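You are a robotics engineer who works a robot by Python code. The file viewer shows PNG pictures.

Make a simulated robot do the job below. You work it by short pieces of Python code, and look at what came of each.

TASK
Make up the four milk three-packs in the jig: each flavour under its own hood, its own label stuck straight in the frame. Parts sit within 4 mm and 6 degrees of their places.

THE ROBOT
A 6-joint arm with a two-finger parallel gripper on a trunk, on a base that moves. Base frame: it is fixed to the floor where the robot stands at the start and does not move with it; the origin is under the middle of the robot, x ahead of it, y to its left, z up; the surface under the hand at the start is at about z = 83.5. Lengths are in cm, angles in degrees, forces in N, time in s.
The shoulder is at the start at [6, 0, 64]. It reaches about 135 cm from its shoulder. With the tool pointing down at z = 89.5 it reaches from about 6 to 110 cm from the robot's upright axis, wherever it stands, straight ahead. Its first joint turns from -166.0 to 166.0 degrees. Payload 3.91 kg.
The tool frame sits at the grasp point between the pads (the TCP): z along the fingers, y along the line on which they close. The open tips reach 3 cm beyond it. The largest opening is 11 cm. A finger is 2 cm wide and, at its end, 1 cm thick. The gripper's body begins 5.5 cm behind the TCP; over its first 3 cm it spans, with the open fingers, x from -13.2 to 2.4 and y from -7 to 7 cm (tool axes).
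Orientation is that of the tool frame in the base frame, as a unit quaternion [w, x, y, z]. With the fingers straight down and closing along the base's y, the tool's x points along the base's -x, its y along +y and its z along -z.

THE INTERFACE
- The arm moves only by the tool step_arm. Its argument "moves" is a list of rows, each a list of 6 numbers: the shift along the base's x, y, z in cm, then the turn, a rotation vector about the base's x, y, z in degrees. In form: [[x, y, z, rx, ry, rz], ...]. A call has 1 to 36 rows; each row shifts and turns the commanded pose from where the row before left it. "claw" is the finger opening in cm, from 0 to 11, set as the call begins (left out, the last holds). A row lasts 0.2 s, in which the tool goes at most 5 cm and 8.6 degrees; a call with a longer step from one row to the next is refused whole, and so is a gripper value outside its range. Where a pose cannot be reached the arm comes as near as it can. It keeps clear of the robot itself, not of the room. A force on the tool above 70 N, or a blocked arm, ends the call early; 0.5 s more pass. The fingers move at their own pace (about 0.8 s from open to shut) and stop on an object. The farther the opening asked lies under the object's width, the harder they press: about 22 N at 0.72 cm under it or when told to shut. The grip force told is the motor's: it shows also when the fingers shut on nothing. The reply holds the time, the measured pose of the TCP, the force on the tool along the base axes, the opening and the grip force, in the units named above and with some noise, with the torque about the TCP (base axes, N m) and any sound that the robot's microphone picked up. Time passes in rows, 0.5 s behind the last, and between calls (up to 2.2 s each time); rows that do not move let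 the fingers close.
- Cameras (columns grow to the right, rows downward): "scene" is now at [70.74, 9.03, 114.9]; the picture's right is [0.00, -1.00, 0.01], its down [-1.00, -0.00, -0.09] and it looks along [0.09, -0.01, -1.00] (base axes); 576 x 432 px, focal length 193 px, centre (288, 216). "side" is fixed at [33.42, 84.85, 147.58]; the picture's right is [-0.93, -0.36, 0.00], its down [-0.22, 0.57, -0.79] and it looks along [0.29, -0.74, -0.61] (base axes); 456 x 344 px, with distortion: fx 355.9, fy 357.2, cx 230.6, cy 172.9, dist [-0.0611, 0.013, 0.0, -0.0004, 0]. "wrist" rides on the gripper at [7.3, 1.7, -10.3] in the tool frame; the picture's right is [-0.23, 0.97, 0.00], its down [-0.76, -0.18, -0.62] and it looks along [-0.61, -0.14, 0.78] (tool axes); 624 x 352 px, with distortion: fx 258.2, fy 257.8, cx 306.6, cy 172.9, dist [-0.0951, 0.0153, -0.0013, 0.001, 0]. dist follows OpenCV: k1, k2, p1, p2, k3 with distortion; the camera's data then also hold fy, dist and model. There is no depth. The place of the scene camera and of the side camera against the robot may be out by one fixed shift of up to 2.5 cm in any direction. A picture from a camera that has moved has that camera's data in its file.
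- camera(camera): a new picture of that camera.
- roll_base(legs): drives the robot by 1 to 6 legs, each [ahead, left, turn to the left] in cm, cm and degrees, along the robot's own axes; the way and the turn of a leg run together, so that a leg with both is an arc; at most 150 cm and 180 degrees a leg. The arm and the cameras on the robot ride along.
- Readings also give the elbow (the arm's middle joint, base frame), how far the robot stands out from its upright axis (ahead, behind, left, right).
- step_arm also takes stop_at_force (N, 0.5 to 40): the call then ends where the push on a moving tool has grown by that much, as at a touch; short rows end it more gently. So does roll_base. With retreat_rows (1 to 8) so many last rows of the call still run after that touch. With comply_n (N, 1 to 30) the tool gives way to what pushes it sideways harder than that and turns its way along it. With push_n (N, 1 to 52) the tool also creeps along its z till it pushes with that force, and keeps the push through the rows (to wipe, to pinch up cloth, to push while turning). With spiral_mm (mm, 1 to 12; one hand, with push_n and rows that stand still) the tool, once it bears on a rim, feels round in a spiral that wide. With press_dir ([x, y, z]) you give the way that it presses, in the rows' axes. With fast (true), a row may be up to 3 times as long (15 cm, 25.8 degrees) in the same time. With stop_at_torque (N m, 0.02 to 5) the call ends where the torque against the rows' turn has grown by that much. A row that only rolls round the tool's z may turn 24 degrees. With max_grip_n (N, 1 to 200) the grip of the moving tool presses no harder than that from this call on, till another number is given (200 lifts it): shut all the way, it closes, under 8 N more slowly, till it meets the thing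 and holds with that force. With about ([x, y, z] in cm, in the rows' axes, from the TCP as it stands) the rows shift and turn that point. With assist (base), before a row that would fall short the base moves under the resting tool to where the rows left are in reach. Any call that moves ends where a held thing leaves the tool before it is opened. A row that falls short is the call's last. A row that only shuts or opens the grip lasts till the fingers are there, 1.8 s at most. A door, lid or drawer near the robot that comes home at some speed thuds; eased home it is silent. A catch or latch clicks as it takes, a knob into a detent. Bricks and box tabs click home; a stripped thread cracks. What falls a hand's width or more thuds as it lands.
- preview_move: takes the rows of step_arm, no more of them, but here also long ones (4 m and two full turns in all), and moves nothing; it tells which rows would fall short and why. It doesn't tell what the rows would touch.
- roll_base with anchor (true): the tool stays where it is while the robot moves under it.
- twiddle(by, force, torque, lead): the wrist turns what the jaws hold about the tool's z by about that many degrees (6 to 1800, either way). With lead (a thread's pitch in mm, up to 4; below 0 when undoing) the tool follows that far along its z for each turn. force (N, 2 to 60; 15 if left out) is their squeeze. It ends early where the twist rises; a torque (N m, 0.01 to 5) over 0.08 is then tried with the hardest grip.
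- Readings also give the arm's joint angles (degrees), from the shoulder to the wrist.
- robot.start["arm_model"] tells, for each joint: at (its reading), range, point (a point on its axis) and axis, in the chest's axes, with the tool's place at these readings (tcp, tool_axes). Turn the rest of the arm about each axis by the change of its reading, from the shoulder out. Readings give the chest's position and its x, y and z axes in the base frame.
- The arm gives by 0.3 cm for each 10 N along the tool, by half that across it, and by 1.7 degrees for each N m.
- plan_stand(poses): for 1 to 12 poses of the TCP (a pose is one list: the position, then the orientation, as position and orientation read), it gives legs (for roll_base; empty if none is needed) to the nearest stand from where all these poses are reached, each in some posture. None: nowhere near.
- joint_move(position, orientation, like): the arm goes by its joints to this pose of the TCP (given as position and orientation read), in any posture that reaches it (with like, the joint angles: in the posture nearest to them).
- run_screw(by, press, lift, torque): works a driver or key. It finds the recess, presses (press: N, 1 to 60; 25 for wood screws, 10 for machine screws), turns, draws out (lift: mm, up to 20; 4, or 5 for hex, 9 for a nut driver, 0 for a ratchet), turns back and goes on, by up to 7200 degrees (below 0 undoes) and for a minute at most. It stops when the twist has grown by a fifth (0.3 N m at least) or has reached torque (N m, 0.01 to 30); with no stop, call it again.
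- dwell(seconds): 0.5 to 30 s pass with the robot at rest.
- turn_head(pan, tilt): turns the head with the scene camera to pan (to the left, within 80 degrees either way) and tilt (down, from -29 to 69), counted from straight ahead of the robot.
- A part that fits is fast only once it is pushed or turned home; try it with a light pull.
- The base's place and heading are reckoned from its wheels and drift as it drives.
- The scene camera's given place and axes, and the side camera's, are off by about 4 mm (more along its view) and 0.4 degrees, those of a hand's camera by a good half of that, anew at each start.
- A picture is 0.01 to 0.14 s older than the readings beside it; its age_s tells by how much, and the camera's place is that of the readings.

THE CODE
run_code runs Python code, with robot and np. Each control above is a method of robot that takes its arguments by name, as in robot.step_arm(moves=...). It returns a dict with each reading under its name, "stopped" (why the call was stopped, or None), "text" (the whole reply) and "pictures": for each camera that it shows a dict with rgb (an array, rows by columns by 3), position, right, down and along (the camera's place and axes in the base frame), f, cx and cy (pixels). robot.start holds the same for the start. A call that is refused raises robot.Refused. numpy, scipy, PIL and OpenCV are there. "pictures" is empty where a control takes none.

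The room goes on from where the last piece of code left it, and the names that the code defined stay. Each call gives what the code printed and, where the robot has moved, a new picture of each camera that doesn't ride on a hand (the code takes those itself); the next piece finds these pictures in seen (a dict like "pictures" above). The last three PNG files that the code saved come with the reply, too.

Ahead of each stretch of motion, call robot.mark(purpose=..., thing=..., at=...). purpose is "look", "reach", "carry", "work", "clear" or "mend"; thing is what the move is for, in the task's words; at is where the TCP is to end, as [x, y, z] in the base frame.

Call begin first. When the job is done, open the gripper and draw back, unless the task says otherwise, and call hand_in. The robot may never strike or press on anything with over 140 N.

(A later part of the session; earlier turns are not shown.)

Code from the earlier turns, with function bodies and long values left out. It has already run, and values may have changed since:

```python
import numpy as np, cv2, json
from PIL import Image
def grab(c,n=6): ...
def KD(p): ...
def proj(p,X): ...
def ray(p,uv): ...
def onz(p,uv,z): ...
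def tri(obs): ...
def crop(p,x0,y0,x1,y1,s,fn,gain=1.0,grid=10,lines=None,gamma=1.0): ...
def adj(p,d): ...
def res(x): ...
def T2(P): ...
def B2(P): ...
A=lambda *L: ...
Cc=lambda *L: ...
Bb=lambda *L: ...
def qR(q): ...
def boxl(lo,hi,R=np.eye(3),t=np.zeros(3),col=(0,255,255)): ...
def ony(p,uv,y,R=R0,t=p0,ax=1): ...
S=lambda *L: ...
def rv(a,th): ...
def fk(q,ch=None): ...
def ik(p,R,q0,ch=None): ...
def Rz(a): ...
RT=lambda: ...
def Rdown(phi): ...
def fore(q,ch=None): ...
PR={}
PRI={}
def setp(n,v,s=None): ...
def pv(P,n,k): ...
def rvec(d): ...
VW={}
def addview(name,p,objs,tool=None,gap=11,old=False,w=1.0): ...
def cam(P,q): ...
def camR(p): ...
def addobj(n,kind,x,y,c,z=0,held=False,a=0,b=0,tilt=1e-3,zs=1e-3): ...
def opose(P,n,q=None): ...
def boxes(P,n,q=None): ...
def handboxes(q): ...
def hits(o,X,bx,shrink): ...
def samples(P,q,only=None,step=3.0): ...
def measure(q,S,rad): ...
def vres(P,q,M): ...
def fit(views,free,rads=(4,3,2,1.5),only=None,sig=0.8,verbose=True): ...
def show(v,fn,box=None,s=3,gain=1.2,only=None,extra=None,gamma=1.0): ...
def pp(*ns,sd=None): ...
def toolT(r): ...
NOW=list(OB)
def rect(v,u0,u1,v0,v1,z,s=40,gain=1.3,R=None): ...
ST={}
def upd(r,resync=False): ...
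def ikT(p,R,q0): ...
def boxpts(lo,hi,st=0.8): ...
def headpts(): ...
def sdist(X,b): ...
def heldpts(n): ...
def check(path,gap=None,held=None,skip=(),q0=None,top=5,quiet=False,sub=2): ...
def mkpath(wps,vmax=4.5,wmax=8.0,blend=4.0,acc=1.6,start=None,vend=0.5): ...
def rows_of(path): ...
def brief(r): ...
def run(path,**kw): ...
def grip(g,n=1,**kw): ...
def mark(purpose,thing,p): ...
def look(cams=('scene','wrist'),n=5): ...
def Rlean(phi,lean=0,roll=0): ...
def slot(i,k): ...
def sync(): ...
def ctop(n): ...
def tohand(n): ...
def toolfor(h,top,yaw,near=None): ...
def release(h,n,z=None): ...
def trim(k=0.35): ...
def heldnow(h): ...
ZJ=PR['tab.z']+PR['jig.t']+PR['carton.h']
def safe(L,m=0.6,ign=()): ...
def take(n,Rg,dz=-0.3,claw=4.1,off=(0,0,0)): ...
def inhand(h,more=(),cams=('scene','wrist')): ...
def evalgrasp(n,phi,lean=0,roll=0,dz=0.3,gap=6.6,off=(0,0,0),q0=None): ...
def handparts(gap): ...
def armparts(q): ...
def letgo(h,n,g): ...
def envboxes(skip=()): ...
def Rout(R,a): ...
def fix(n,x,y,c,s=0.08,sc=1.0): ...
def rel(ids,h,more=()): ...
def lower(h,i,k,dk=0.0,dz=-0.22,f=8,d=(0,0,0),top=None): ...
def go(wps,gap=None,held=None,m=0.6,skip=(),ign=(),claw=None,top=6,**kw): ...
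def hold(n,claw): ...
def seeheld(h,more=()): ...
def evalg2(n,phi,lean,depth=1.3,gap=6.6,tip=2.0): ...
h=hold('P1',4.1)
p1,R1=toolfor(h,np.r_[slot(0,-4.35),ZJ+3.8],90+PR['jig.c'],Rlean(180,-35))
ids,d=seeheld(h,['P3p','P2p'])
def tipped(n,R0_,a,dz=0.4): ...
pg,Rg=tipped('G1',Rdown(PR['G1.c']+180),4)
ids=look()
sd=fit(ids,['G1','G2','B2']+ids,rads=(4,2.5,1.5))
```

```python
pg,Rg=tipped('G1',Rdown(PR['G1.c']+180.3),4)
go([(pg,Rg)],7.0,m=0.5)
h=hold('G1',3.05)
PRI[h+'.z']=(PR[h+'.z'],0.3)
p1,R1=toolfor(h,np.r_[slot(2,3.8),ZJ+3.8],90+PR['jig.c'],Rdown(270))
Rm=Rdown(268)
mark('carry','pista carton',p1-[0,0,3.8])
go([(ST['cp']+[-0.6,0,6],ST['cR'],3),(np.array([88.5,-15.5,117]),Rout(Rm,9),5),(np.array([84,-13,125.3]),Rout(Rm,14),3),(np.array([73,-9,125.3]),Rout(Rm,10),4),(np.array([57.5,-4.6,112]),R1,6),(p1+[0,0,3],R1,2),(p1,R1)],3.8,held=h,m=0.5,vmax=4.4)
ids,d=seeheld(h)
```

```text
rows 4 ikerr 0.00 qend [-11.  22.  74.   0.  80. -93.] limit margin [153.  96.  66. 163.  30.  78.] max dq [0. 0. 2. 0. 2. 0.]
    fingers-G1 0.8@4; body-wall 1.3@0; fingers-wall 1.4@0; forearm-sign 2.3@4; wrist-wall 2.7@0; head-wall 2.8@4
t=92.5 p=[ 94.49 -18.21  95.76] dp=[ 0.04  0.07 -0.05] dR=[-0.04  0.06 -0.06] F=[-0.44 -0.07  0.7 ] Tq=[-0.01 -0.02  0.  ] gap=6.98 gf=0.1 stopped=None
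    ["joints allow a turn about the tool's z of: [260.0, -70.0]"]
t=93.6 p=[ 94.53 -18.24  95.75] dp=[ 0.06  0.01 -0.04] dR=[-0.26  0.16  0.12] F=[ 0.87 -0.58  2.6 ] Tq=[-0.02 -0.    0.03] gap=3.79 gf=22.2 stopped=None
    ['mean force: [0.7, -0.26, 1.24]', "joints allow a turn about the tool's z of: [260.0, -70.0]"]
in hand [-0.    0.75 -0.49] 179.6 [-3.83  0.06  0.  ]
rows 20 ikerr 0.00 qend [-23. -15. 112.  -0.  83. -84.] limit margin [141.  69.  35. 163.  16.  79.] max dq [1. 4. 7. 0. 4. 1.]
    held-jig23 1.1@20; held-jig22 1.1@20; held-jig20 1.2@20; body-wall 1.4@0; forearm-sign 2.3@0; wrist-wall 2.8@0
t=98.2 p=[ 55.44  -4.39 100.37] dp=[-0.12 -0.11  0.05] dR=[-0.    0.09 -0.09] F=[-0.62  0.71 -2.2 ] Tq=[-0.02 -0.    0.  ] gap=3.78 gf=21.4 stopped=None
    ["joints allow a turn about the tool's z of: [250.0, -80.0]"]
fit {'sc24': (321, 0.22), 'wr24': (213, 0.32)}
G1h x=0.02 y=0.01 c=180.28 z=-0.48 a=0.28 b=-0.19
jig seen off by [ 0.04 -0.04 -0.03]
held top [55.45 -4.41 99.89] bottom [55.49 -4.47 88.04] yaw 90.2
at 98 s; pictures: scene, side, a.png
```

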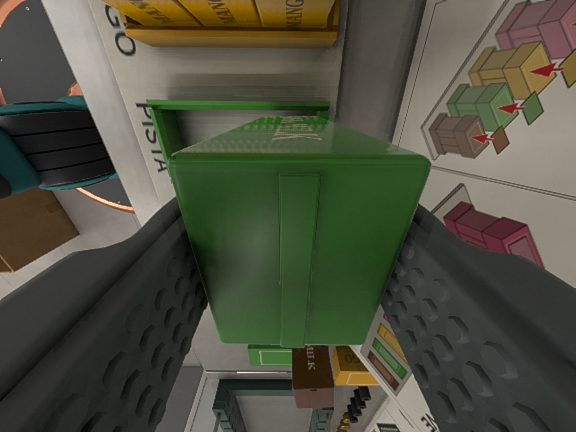

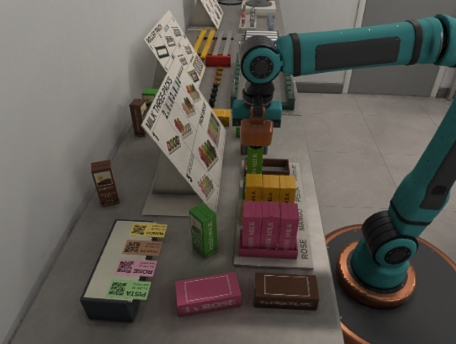

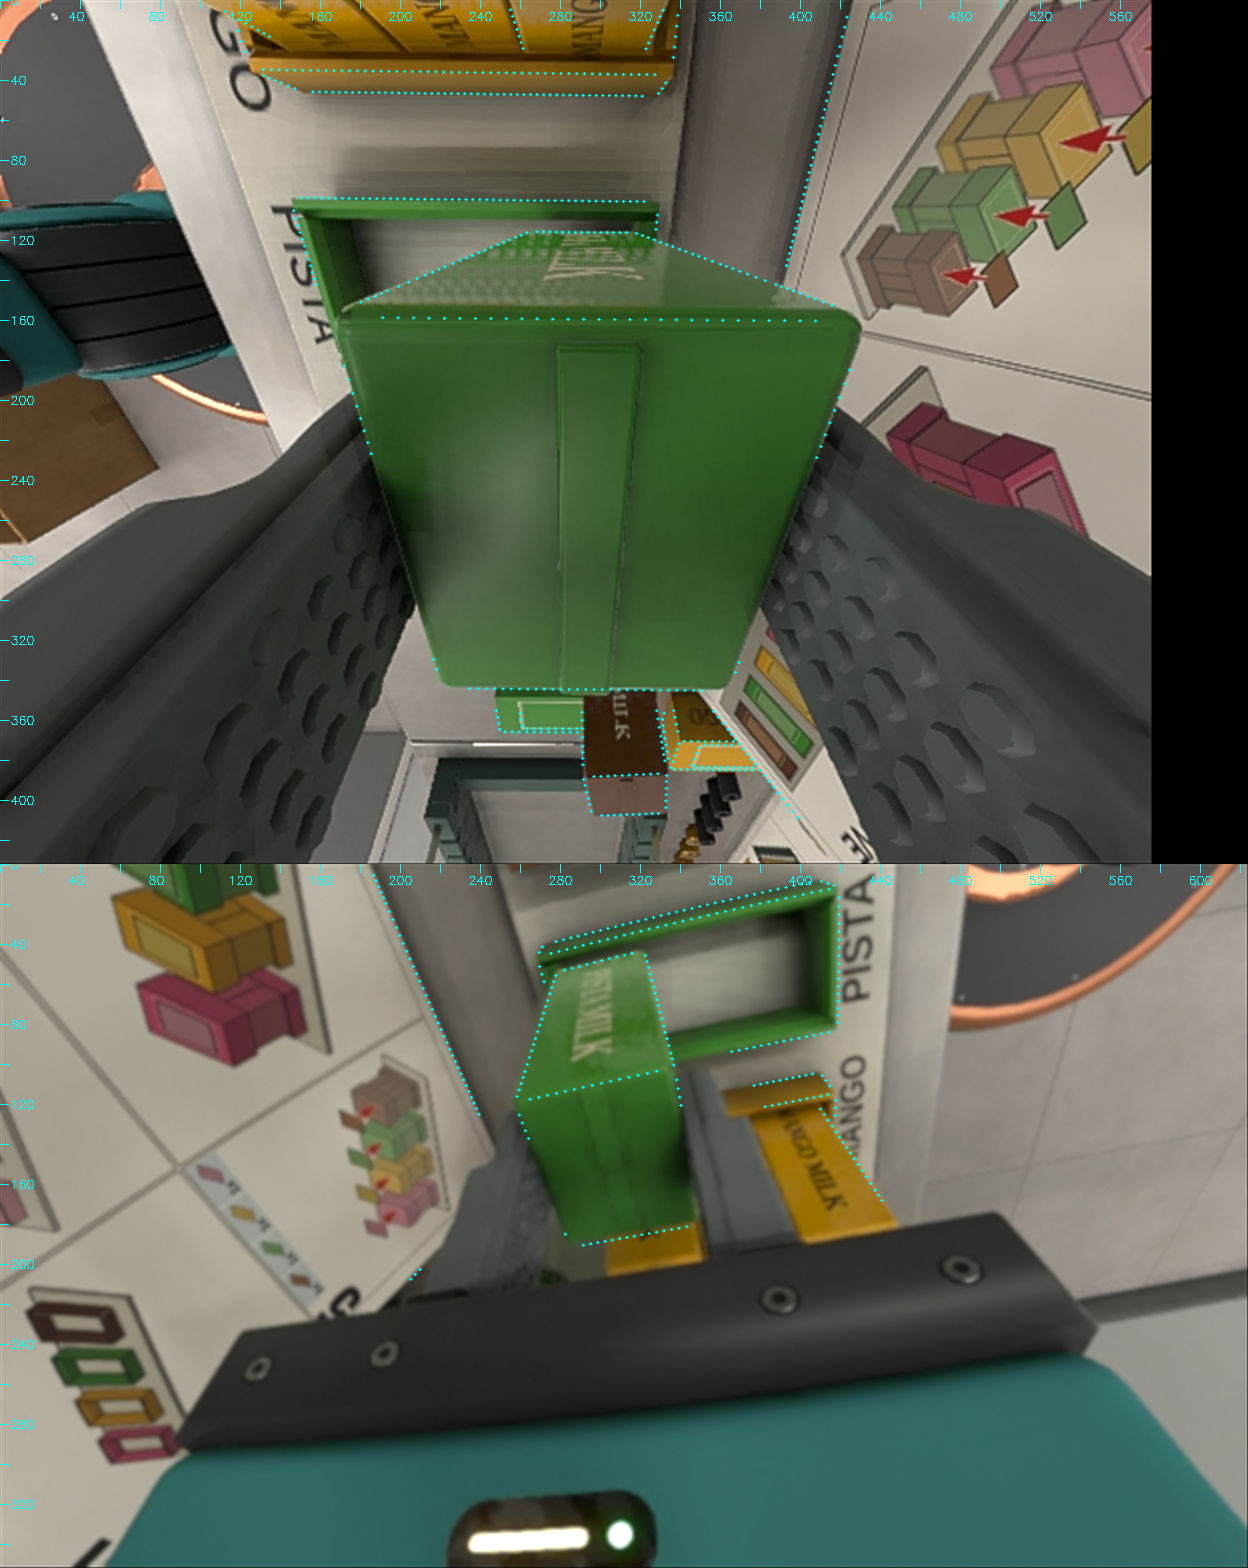

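```python
def seated(r,h):
    R,t=opose(PR,h,{'tool':(ST['p'],ST['R'])}); assert t[2]<ZJ+0.12 and r['ft_force'][2]<12,(t,r['ft_force'])
ZJ=PR['tab.z']+PR['jig.t']+PR['carton.h']
r=lower(h,2,3.86,-0.08,d=d); seated(r,h)
letgo(h,'G1p',7.0)
Rg=Rdown(PR['G3.c']+270); pg=ctop('G3')+[0,0,-0.2]
mark('reach','pista carton',pg)
go([(ST['cp']+[0,0,8],ST['cR'],3.5),(pg+[0,0,8.5],Rg,3.5),(pg,Rg)],7.0)
h=hold('G3',4.1)
p1,R1=toolfor(h,np.r_[slot(2,-0.55),ZJ+3.8],90+PR['jig.c'],Rdown(180))
mark('carry','pista carton',p1-[0,0,3.8])
go([(ST['cp']+[0,0,16.5],ST['cR'],4),(np.r_[p1[:2]+[-0.5,-0.3],112],R1,3),(p1,R1)],4.8,held=h,m=0.4)
ids,d=seeheld(h,['G1p'])
```

```text
t=100.1 p=[55.61 -4.34 96.58] dp=[-0.04 -0.06  0.18] dR=[ 0.24 -0.1   0.28] F=[0.79 1.22 3.2 ] Tq=[-0.05  0.06  0.  ] gap=3.79 gf=22.4 stopped=None
    ["joints allow a turn about the tool's z of: [250.0, -80.0]"]
held top [55.62 -4.37 96.1 ] bottom [55.64 -4.31 84.24] yaw 90.3
target [55.62 -4.27] 96.14418824898236
set at [55.62 -4.37 96.1 ] 90.3
t=101.1 p=[55.63 -4.35 96.59] dp=[-0.02 -0.07  0.19] dR=[ 0.24 -0.1   0.28] F=[-0.21 -0.67  0.5 ] Tq=[0. 0. 0.] gap=6.99 gf=0.0 stopped=None
    ['mean force: [0.03, 0.04, -0.45]', "joints allow a turn about the tool's z of: [250.0, -80.0]"]
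rows 12 ikerr 0.00 qend [-41.   0. 102.  -0.  77. -21.] limit margin [123.  69.  32. 164.  28.  88.] max dq [ 4.  3.  4.  0.  3. 11.]
    fingers-G3 1.1@11; fingers-G1p 1.6@0; head-Y1p 3.5@0; head-Y3p 3.6@0; head-Y2p 4.3@0; fingers-P2p 4.5@10.5
t=104.0 p=[66.23 15.54 94.95] dp=[ 0.12  0.04 -0.16] dR=[ 0.08  0.14 -0.07] F=[ 0.35 -1.26  0.6 ] Tq=[-0.01 -0.01 -0.03] gap=6.99 gf=0.0 stopped=None
    ["joints allow a turn about the tool's z of: [190.0, -150.0]"]
t=105.1 p=[66.25 15.56 94.98] dp=[ 0.1   0.04 -0.07] dR=[-0.09  0.17 -0.11] F=[ 1.1  -0.86  0.6 ] Tq=[-0.02 -0.11 -0.02] gap=4.77 gf=21.8 stopped=None
    ['mean force: [0.57, -0.46, 0.48]', "joints allow a turn about the tool's z of: [190.0, -150.0]"]
in hand [ 0.14 -0.07  0.33] 90.1 [0.12 0.2  0.  ]
rows 15 ikerr 0.00 qend [-24. -19. 116.   0.  84.   7.] limit margin [123.  65.  31. 164.  19. 151.] max dq [4. 3. 5. 0. 4. 5.]
    held-G1p 0.7@15; held-jig23 1.3@15; held-jig22 1.3@15; fingers-G1p 1.5@15; fingers-Y3p 3.8@15; held-jig21 3.8@15
t=108.8 p=[51.3  -4.18 99.48] dp=[-0.05  0.09 -0.13] dR=[0.15 0.01 0.28] F=[ 0.92 -0.07 -2.3 ] Tq=[0.03 0.   0.01] gap=4.77 gf=22.1 stopped=None
    ["joints allow a turn about the tool's z of: [160.0, -170.0]"]
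fit {'sc25': (405, 0.23), 'wr25': (233, 0.19)}
G3h x=0.11 y=0.07 c=89.74 z=0.33 a=0.17 b=0.24
G1p x=55.55 y=-4.31 c=90.06 z=0.83
jig seen off by [ 0.02 -0.    0.05]
held top [51.19 -4.25 99.81] bottom [51.2  -4.25 87.95] yaw -90.0
at 109 s; pictures: scene, side, a.png
```

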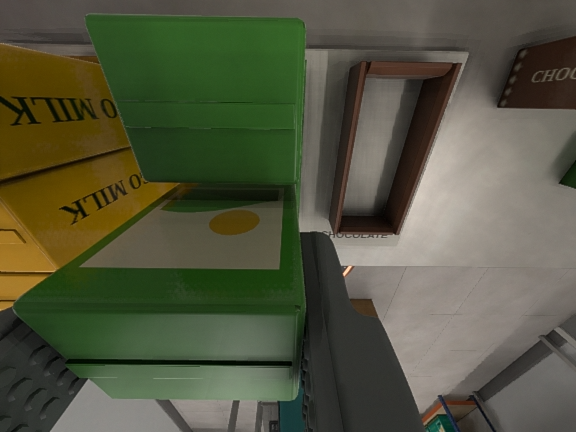

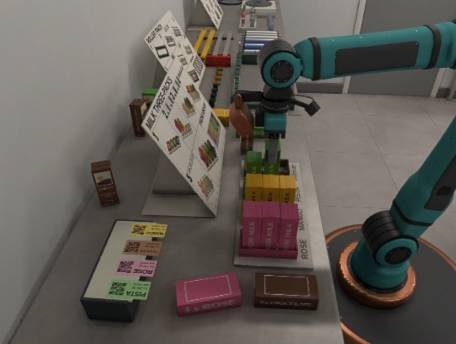

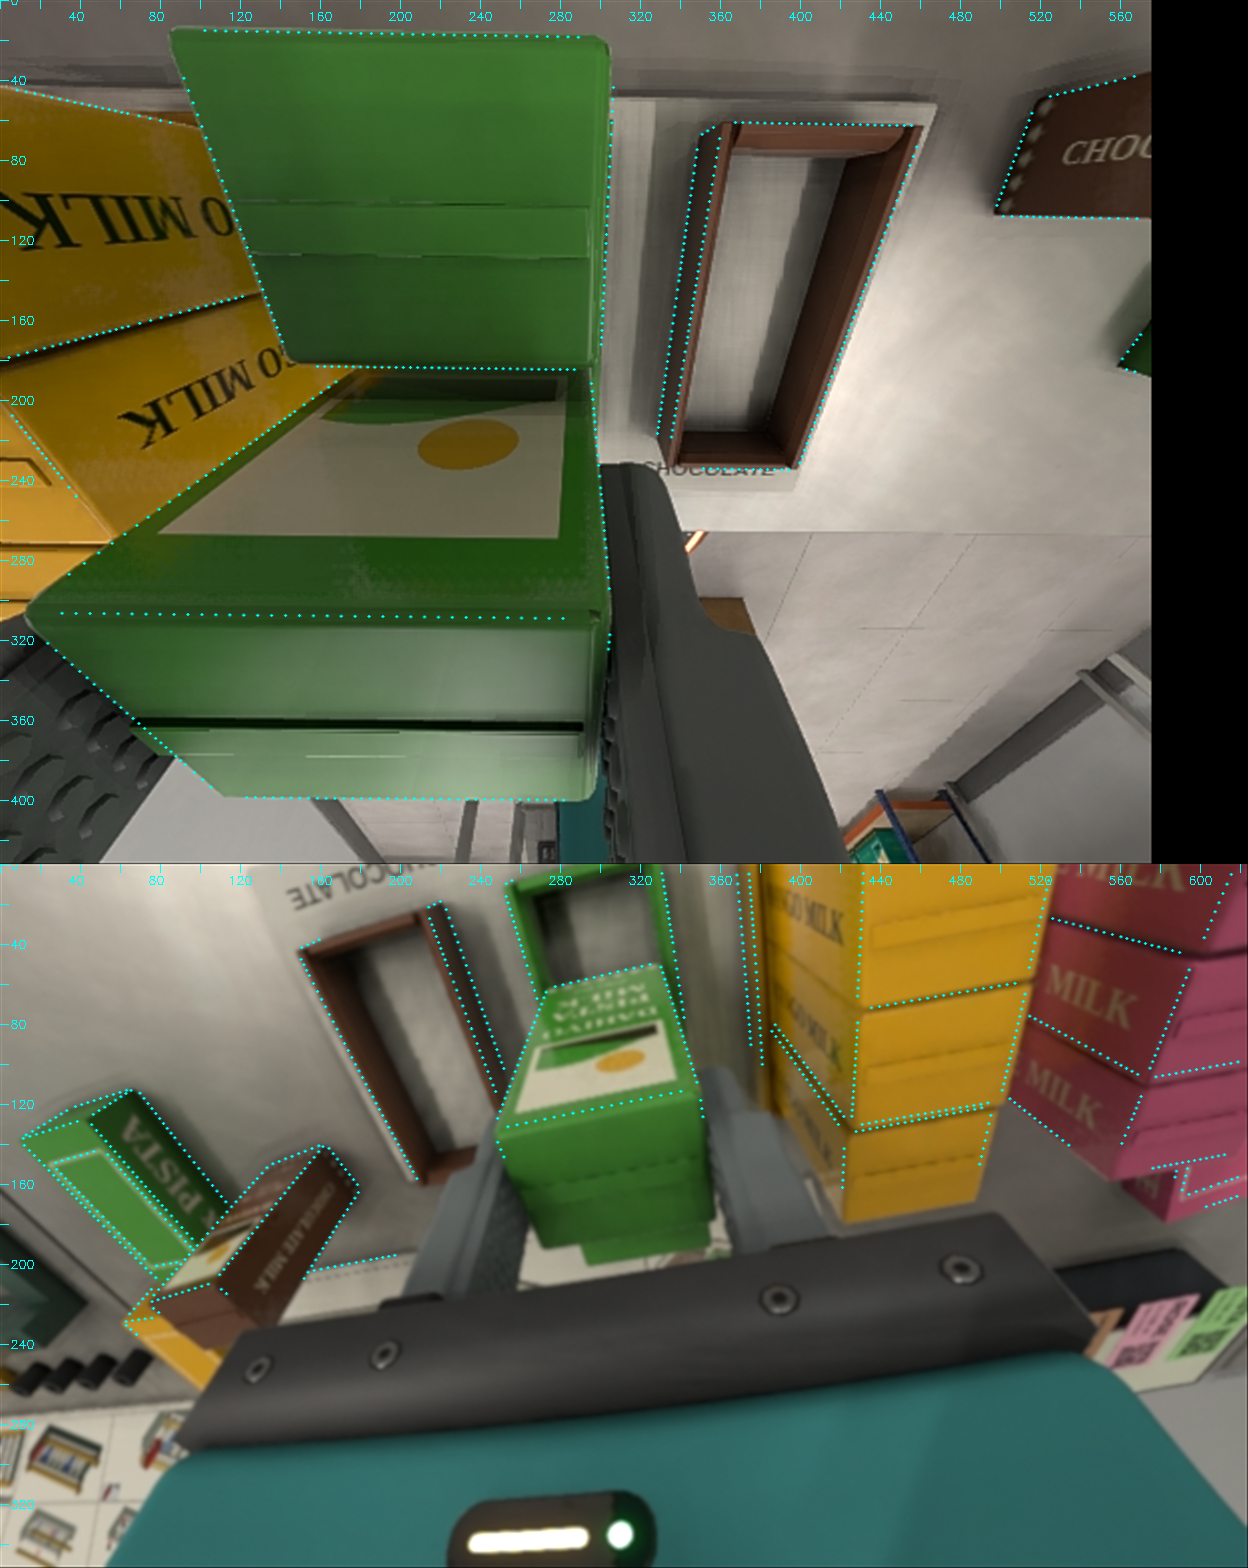

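```python
r=lower(h,2,0.05,-0.35,d=d,dz=-0.18); seated(r,h)
print(onz(cam(PR,VW['wr13']),[(511.5,165)],84.0),onz(cam(PR,VW['sc23']),[(206,351)],84.0))
cs=cam(PR,VW['si2']); print(onz(cs,[(143.5,38.5),(168.5,9.5)],109.95))
d_=T2(np.zeros(3)); 
for v in('wr13','sc23','wr21','sc24'):
    c=cam(PR,VW[v]); L=[(np.array([79,-51.3,84]),np.array([94,-51.3,110]),(255,0,0)),(np.array([79,-51.3,84]),np.array([79,-92,84]),(255,0,0)),(np.array([94,-51.3,110]),np.array([94,-92,110]),(255,0,0))]
    globals()['im_'+v]=crop(c,0,0,624,432,1.5,None,1.3,grid=40,lines=L)
Image.fromarray(np.vstack([np.hstack([im_wr13,im_sc23]),np.hstack([im_wr21,im_sc24])])).save('a.png')
for lean in(8,12,16): evalgrasp('G2',267.7,lean,dz=0.5,gap=6.8)
```

```text
t=110.8 p=[51.8  -4.36 95.83] dp=[-0.14 -0.16  0.2 ] dR=[-0.02 -0.04  0.02] F=[-1.08  0.23  0.  ] Tq=[0.03 0.05 0.02] gap=4.77 gf=21.6 stopped=None
    ["joints allow a turn about the tool's z of: [160.0, -170.0]"]
held top [51.69 -4.43 96.16] bottom [51.7  -4.44 84.3 ] yaw -90.0
target [51.81 -4.27] 96.14418824898236
[[ 79.41 -52.07  84.  ]] [[ 80.23 -51.21  84.  ]]
[[ 94.51 -52.23 109.95]
 [ 94.49 -93.62 109.95]]
G2 267.7 8 0 [   4.   27.   67.   -8.   84. -108.] 0.0 cam-sign2 1.5@0; forearm-sign 1.6@0; head-B2 2.8@0; wrist-wall 3.1@2
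G2 267.7 12 0 [   3.   26.   68.  -12.   82. -106.] 0.0 forearm-sign 1.5@0; head-B2 2.3@0; cam-sign2 2.3@0; wrist-wall 3.1@3
G2 267.7 16 0 [   2.   26.   69.  -16.   81. -105.] 0.0 forearm-sign 1.3@0; head-B2 1.8@0; wrist-wall 3.0@3; cam-sign2 3.2@0
at 111 s; pictures: scene, side, a.png
```

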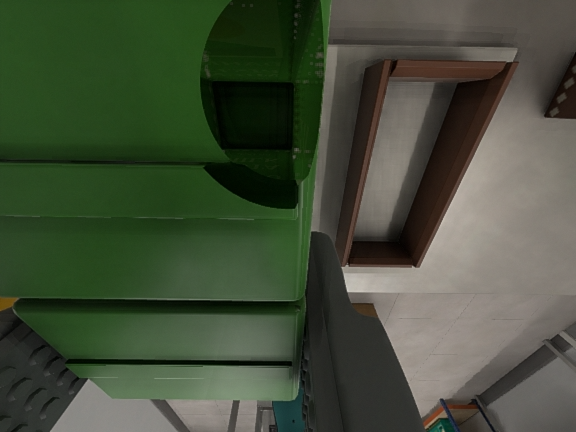

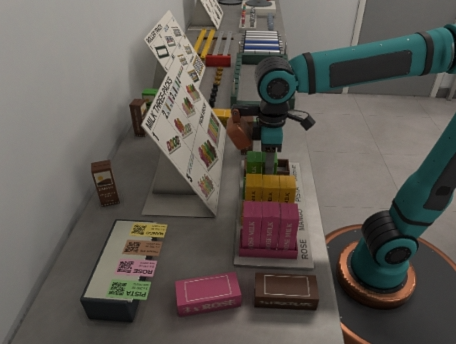

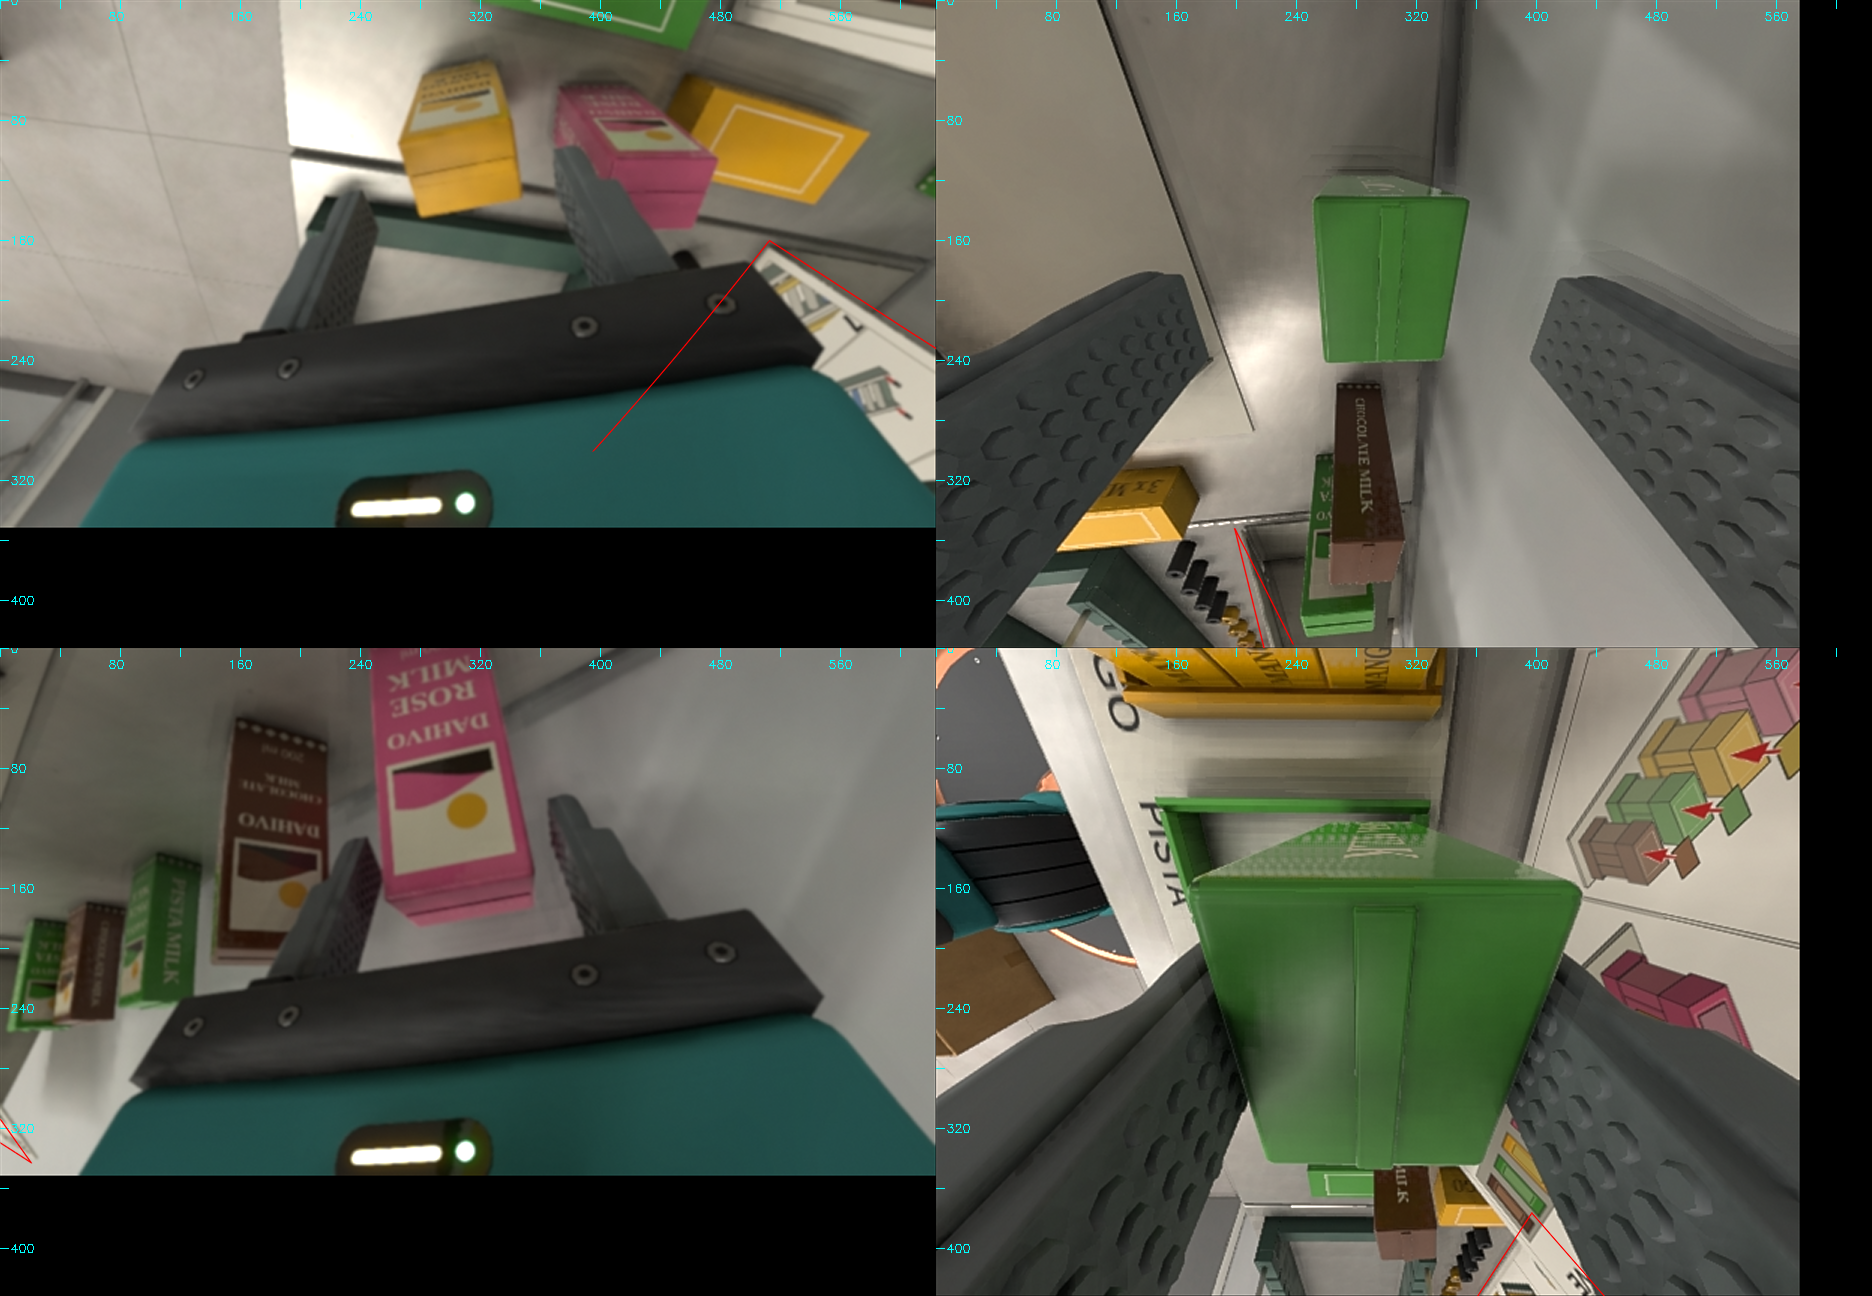

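```python
mark('carry','pista carton',ST['p'])
r=run([(ST['cp'],ST['cR']),(ST['cp']+[0.04,0.05,0],ST['cR'])]); heldnow(h)
letgo(h,'G3p',6.9)
Rg=Rlean(PR['G2.c']+270,8); pg=ctop('G2')+[0,0,0.5]-np.r_[Rg[:2,2]*1.5,0]
mark('reach','pista carton',pg)
go([(ST['cp']+[0,0,9],ST['cR'],4),(np.array([68,-22,116.5]),Rout(Rdown(230),6),8),(np.array([88,-39.5,116]),Rout(Rg,7),6),(pg+[-0.1,0,8],Rg,2),(pg+[0,0,4.5],Rg)],6.9,m=0.7)
ids=look(); 
for n in('G2','B2'):
    for k in 'xy': PRI[n+'.'+k]=(PR[n+'.'+k],0.3)
sd=fit(ids,['G2']+ids,rads=(4,2.5,1.5)); pp('G2',*ids,sd=sd)
show(ids[0],'a.png',s=2,gain=1.3);show(ids[1],'b.png',s=2,gain=1.3)
```

```text
t=111.0 p=[51.8  -4.36 95.82] dp=[-0.18 -0.21  0.19] dR=[-0.02 -0.04  0.02] F=[ 0.3  -0.72  1.8 ] Tq=[-0.04 -0.06 -0.04] gap=4.77 gf=21.3 stopped=None
    ["joints allow a turn about the tool's z of: [160.0, -170.0]"]
held top [51.69 -4.43 96.15] bottom [51.7  -4.44 84.29] yaw -90.0
set at [51.69 -4.43 96.15] -90.0
t=111.6 p=[51.89 -4.12 95.71] dp=[-0.09  0.03  0.08] dR=[-0.15 -0.13  0.02] F=[-0.43  0.65 -0.5 ] Tq=[ 0.   -0.05 -0.01] gap=6.88 gf=0.0 stopped=None
    ['mean force: [0.23, -1.05, 1.25]', "joints allow a turn about the tool's z of: [160.0, -170.0]"]
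rows 21 ikerr 0.00 qend [   4.   27.   62.   -8.   89. -108.] limit margin [140.  65.  28. 156.  19.  63.] max dq [ 4.  4.  6.  1.  4. 11.]
    fingers-G3p 0.8@0; fingers-G1p 1.1@0; fingers-Y1p 2.0@0; fingers-Y3p 2.0@0; fingers-sign 2.1@14.5; fingers-G2 2.2@21
t=116.8 p=[ 91.7  -42.05 100.52] dp=[-0.21 -0.03  0.21] dR=[ 0.38 -0.09 -0.04] F=[-0.34 -0.42 -0.1 ] Tq=[0.03 0.02 0.  ] gap=6.88 gf=0.0 stopped=None
    ["joints allow a turn about the tool's z of: [280.0, -60.0]"]
fit {'sc26': (294, 0.19), 'wr26': (278, 0.19)}
G2 x=91.91(0.02) y=-42.24(0.02) c=-2.21(0.25)
sc26 x=-0.01(0.02) y=0.02(0.02) z=0.02(0.01) a=0.00(0.05) b=0.04(0.04) c=0.00(0.04)
wr26 x=-0.01(0.02) y=0.05(0.02) z=0.01(0.02) a=0.01(0.05) b=0.00(0.04) c=-0.06(0.04)
at 117 s; pictures: scene, side, a.png, b.png
```

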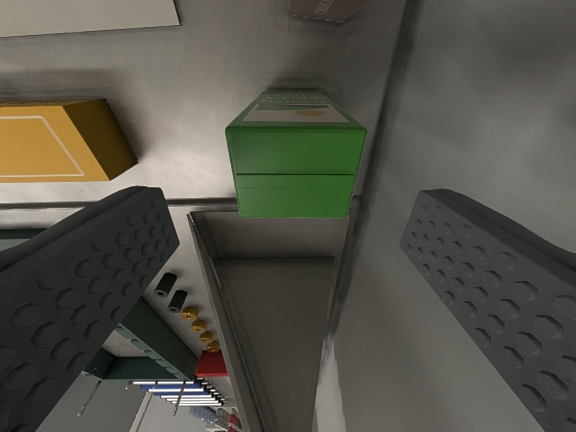

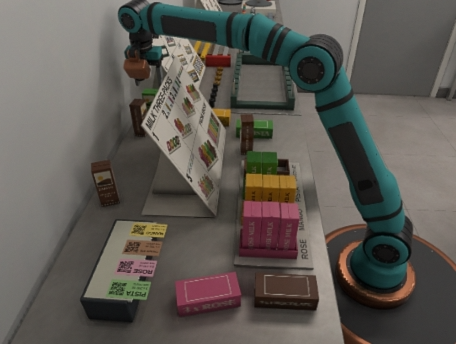

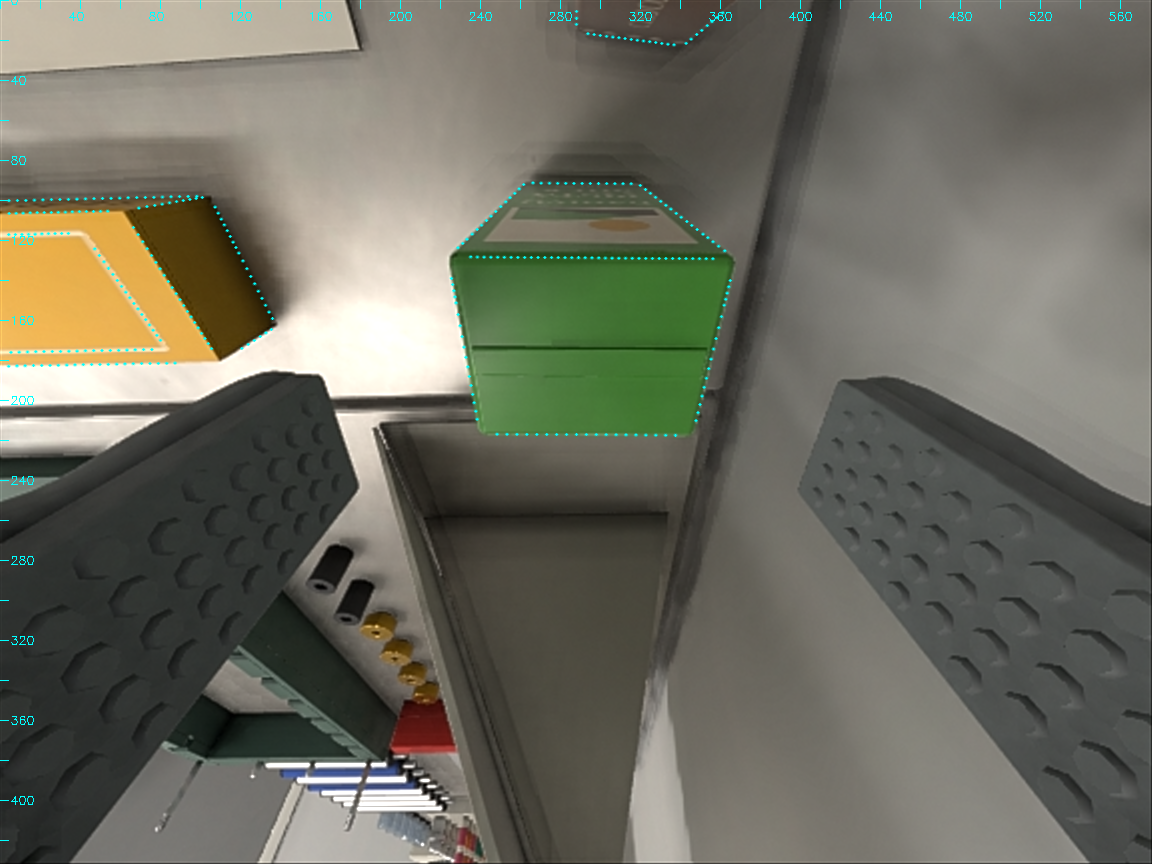

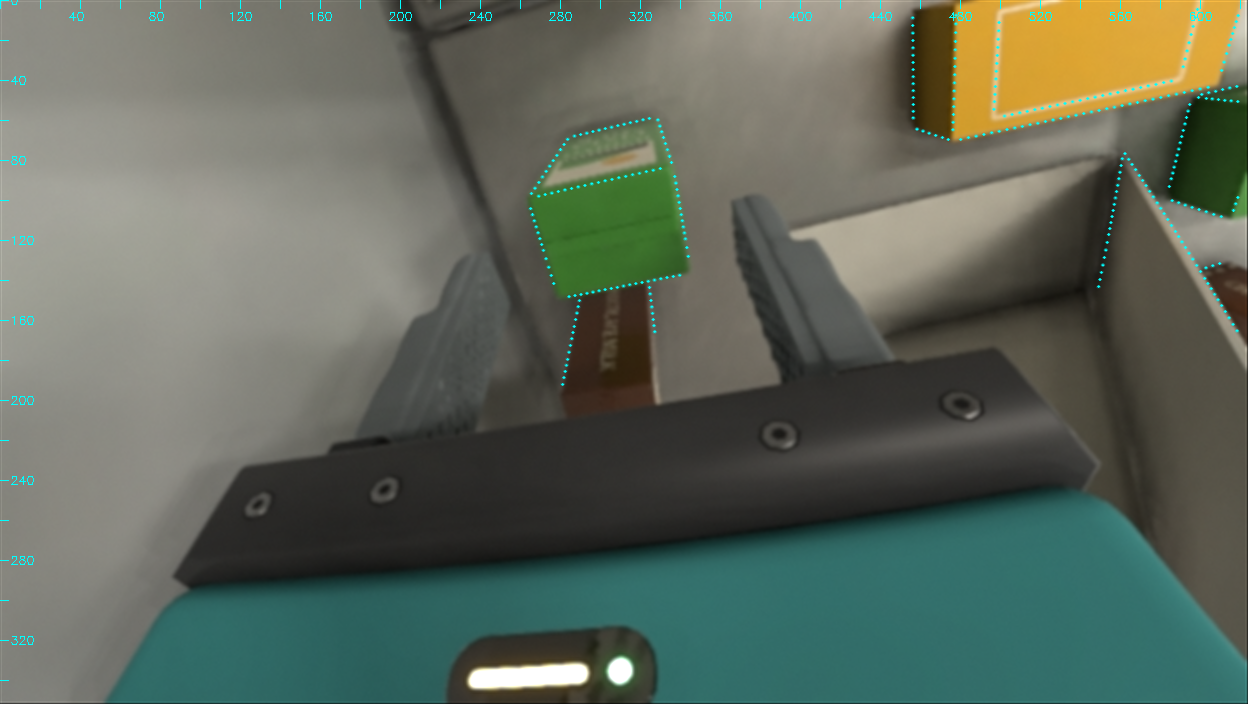

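```python
Rg=Rlean(PR['G2.c']+270,8); pg=ctop('G2')+[0,0,0.4]-np.r_[Rg[:2,2]*1.5,0]
go([(pg,Rg)],6.9,m=0.5)
h=hold('G2',4.1)
p1,R1=toolfor(h,np.r_[slot(2,-4.4),ZJ+3.8],90+PR['jig.c'],Rdown(180))
mark('carry','pista carton',p1-[0,0,3.8])
go([(ST['cp']+[-0.5,0,8],ST['cR'],4),(np.array([86,-42.5,112.5]),Rout(ST['cR'],4),4),(np.array([70,-42,112.5]),Rlean(255,8),5),(np.r_[p1[:2]+[-1.2,-1],109],R1,3),(p1,R1)],4.8,held=h,m=0.4)
ids,d=seeheld(h,['G3p'])
```

```text
rows 4 ikerr 0.00 qend [   4.   27.   67.   -8.   84. -108.] limit margin [160.  91.  60. 156.  26.  64.] max dq [0. 0. 2. 0. 2. 0.]
    fingers-G2 1.0@1.5; cam-sign2 1.4@4; forearm-sign 1.5@4; head-B2 2.7@4; wrist-wall 3.2@4; body-wall 3.5@4
t=118.1 p=[ 91.82 -41.9   95.87] dp=[-0.1   0.14  0.16] dR=[-0.28 -0.14 -0.14] F=[-0.9  0.8  1.2] Tq=[-0.    0.02  0.02] gap=6.88 gf=0.0 stopped=None
    ["joints allow a turn about the tool's z of: [280.0, -60.0]"]
t=118.6 p=[ 91.83 -41.87  95.85] dp=[-0.06  0.12  0.08] dR=[-0.18 -0.09 -0.09] F=[-0.47 -1.53  0.1 ] Tq=[-0.03 -0.02  0.01] gap=4.8 gf=15.6 stopped=None
    ['mean force: [0.3, -0.31, 0.82]', "joints allow a turn about the tool's z of: [280.0, -60.0]"]
in hand [ 0.29  0.1  -0.59] 90.2 [-0.16  8.28 -0.01]
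rows 22 ikerr 0.00 qend [-24. -20. 115.   1.  93.   7.] limit margin [140.  63.  32. 156.  13.  62.] max dq [ 5.  4.  6.  2.  3. 13.]
    held-G3p 0.6@22; held-jig21 1.2@22; held-jig22 1.3@22; held-jig23 1.3@22; cam-sign2 1.5@0; forearm-sign 1.6@0
t=120.2 p=[ 88.82 -42.26 107.74] dp=[ 41.09 -37.99   7.26] dR=[-1.22 -1.49 87.78] F=[-0.1   0.03 -1.  ] Tq=[-0.03  0.01 -0.02] gap=4.12 gf=0.1 stopped=stopped in row 6: the held thing left the tool; the commanded pose is now the measured one
    ["joints allow a turn about the tool's z of: [280.0, -60.0]", 'stopped in row 6: the held thing left the tool; the commanded pose is now the measured one']
Traceback (most recent call last):
  File "code50", line 7, in <module>
    go([(ST['cp']+[-0.5,0,8],ST['cR'],4),(np.array([86,-42.5,112.5]),Rout(ST['cR'],4),4),(np.array([70,-42,112.5]),Rlean(255,8),5),(np.r_[p1[:2]+[-1.2,-1],109],R1,3),(p1,R1)],4.8,held=h,m=0.4)
    ~~^^^^^^^^^^^^^^^^^^^^^^^^^^^^^^^^^^^^^^^^^^^^^^^^^^^^^^^^^^^^^^^^^^^^^^^^^^^^^^^^^^^^^^^^^^^^^^^^^^^^^^^^^^^^^^^^^^^^^^^^^^^^^^^^^^^^^^^^^^^^^^^^^^^^^^^^^^^^^^^^^^^^^^^^^^^^^^^^^^^^^^^^^^
  File "code39", line 5, in go
    r=run(path,**({} if claw is None else {'claw':claw})); assert not r['stopped']; trim(); return r
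                                                                  ^^^^^^^^^^^^^^^^
AssertionError
at 120 s; pictures: scene, side
```

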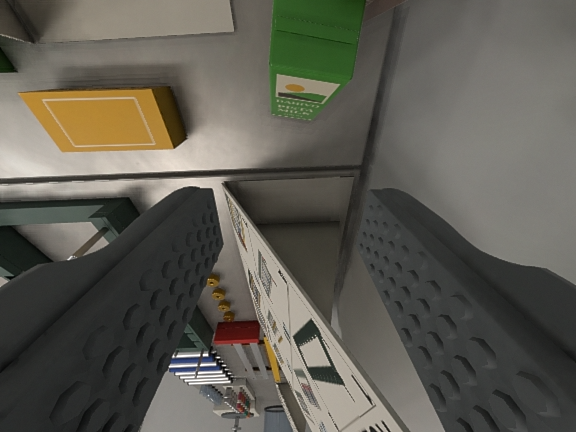

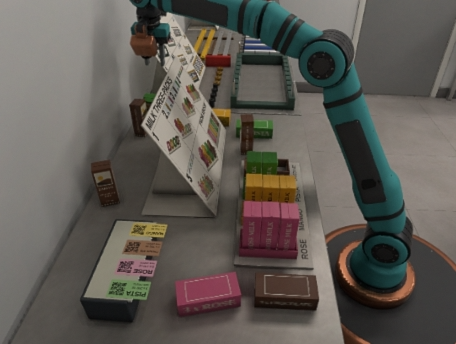

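```python
print(ST['r']['text'])
NOW.remove('G2h')
ids=look(('scene','wrist','side'),n=6)
show(ids[0],'a.png',(150,0,450,200),6,gain=1.4);show(ids[1],'b.png',(150,0,470,220),5,gain=1.4);show(ids[2],'c.png',(100,50,200,160),10,gain=1.5)
```

```text
time: 120.2
position: [97.32, -14.27, 107.74]
orientation: [0.031, 0.79, -0.609, 0.065]
ft_force: [-0.1, 0.0, -1.0]
ft_torque: [-0.03, 0.0, -0.02]
finger_gap: 4.12
finger_force: 0.1
joint angles: [4.7, 23.4, 0.0, 58.8, -7.0, 93.0, -110.0]
elbow: [41.77, -6.98, 116.53]
joints allow a turn about the tool's z of: [280.0, -60.0]
robot x, y, heading: [7.85, -5.01, 0.1]
stands out: [94.9, 30.4, 30.5, 30.5]
chest position: [14.36, -5.04, 63.94]
chest axes: [[1.0, -0.0006, -0.0063], [0.0006, 1.0, 0.0002], [0.0063, -0.0002, 1.0]]
head pan, tilt: [-0.1, 30.2]
stopped in row 6: the held thing left the tool; the commanded pose is now the measured one
at 120 s; pictures: a.png, b.png, c.png
```

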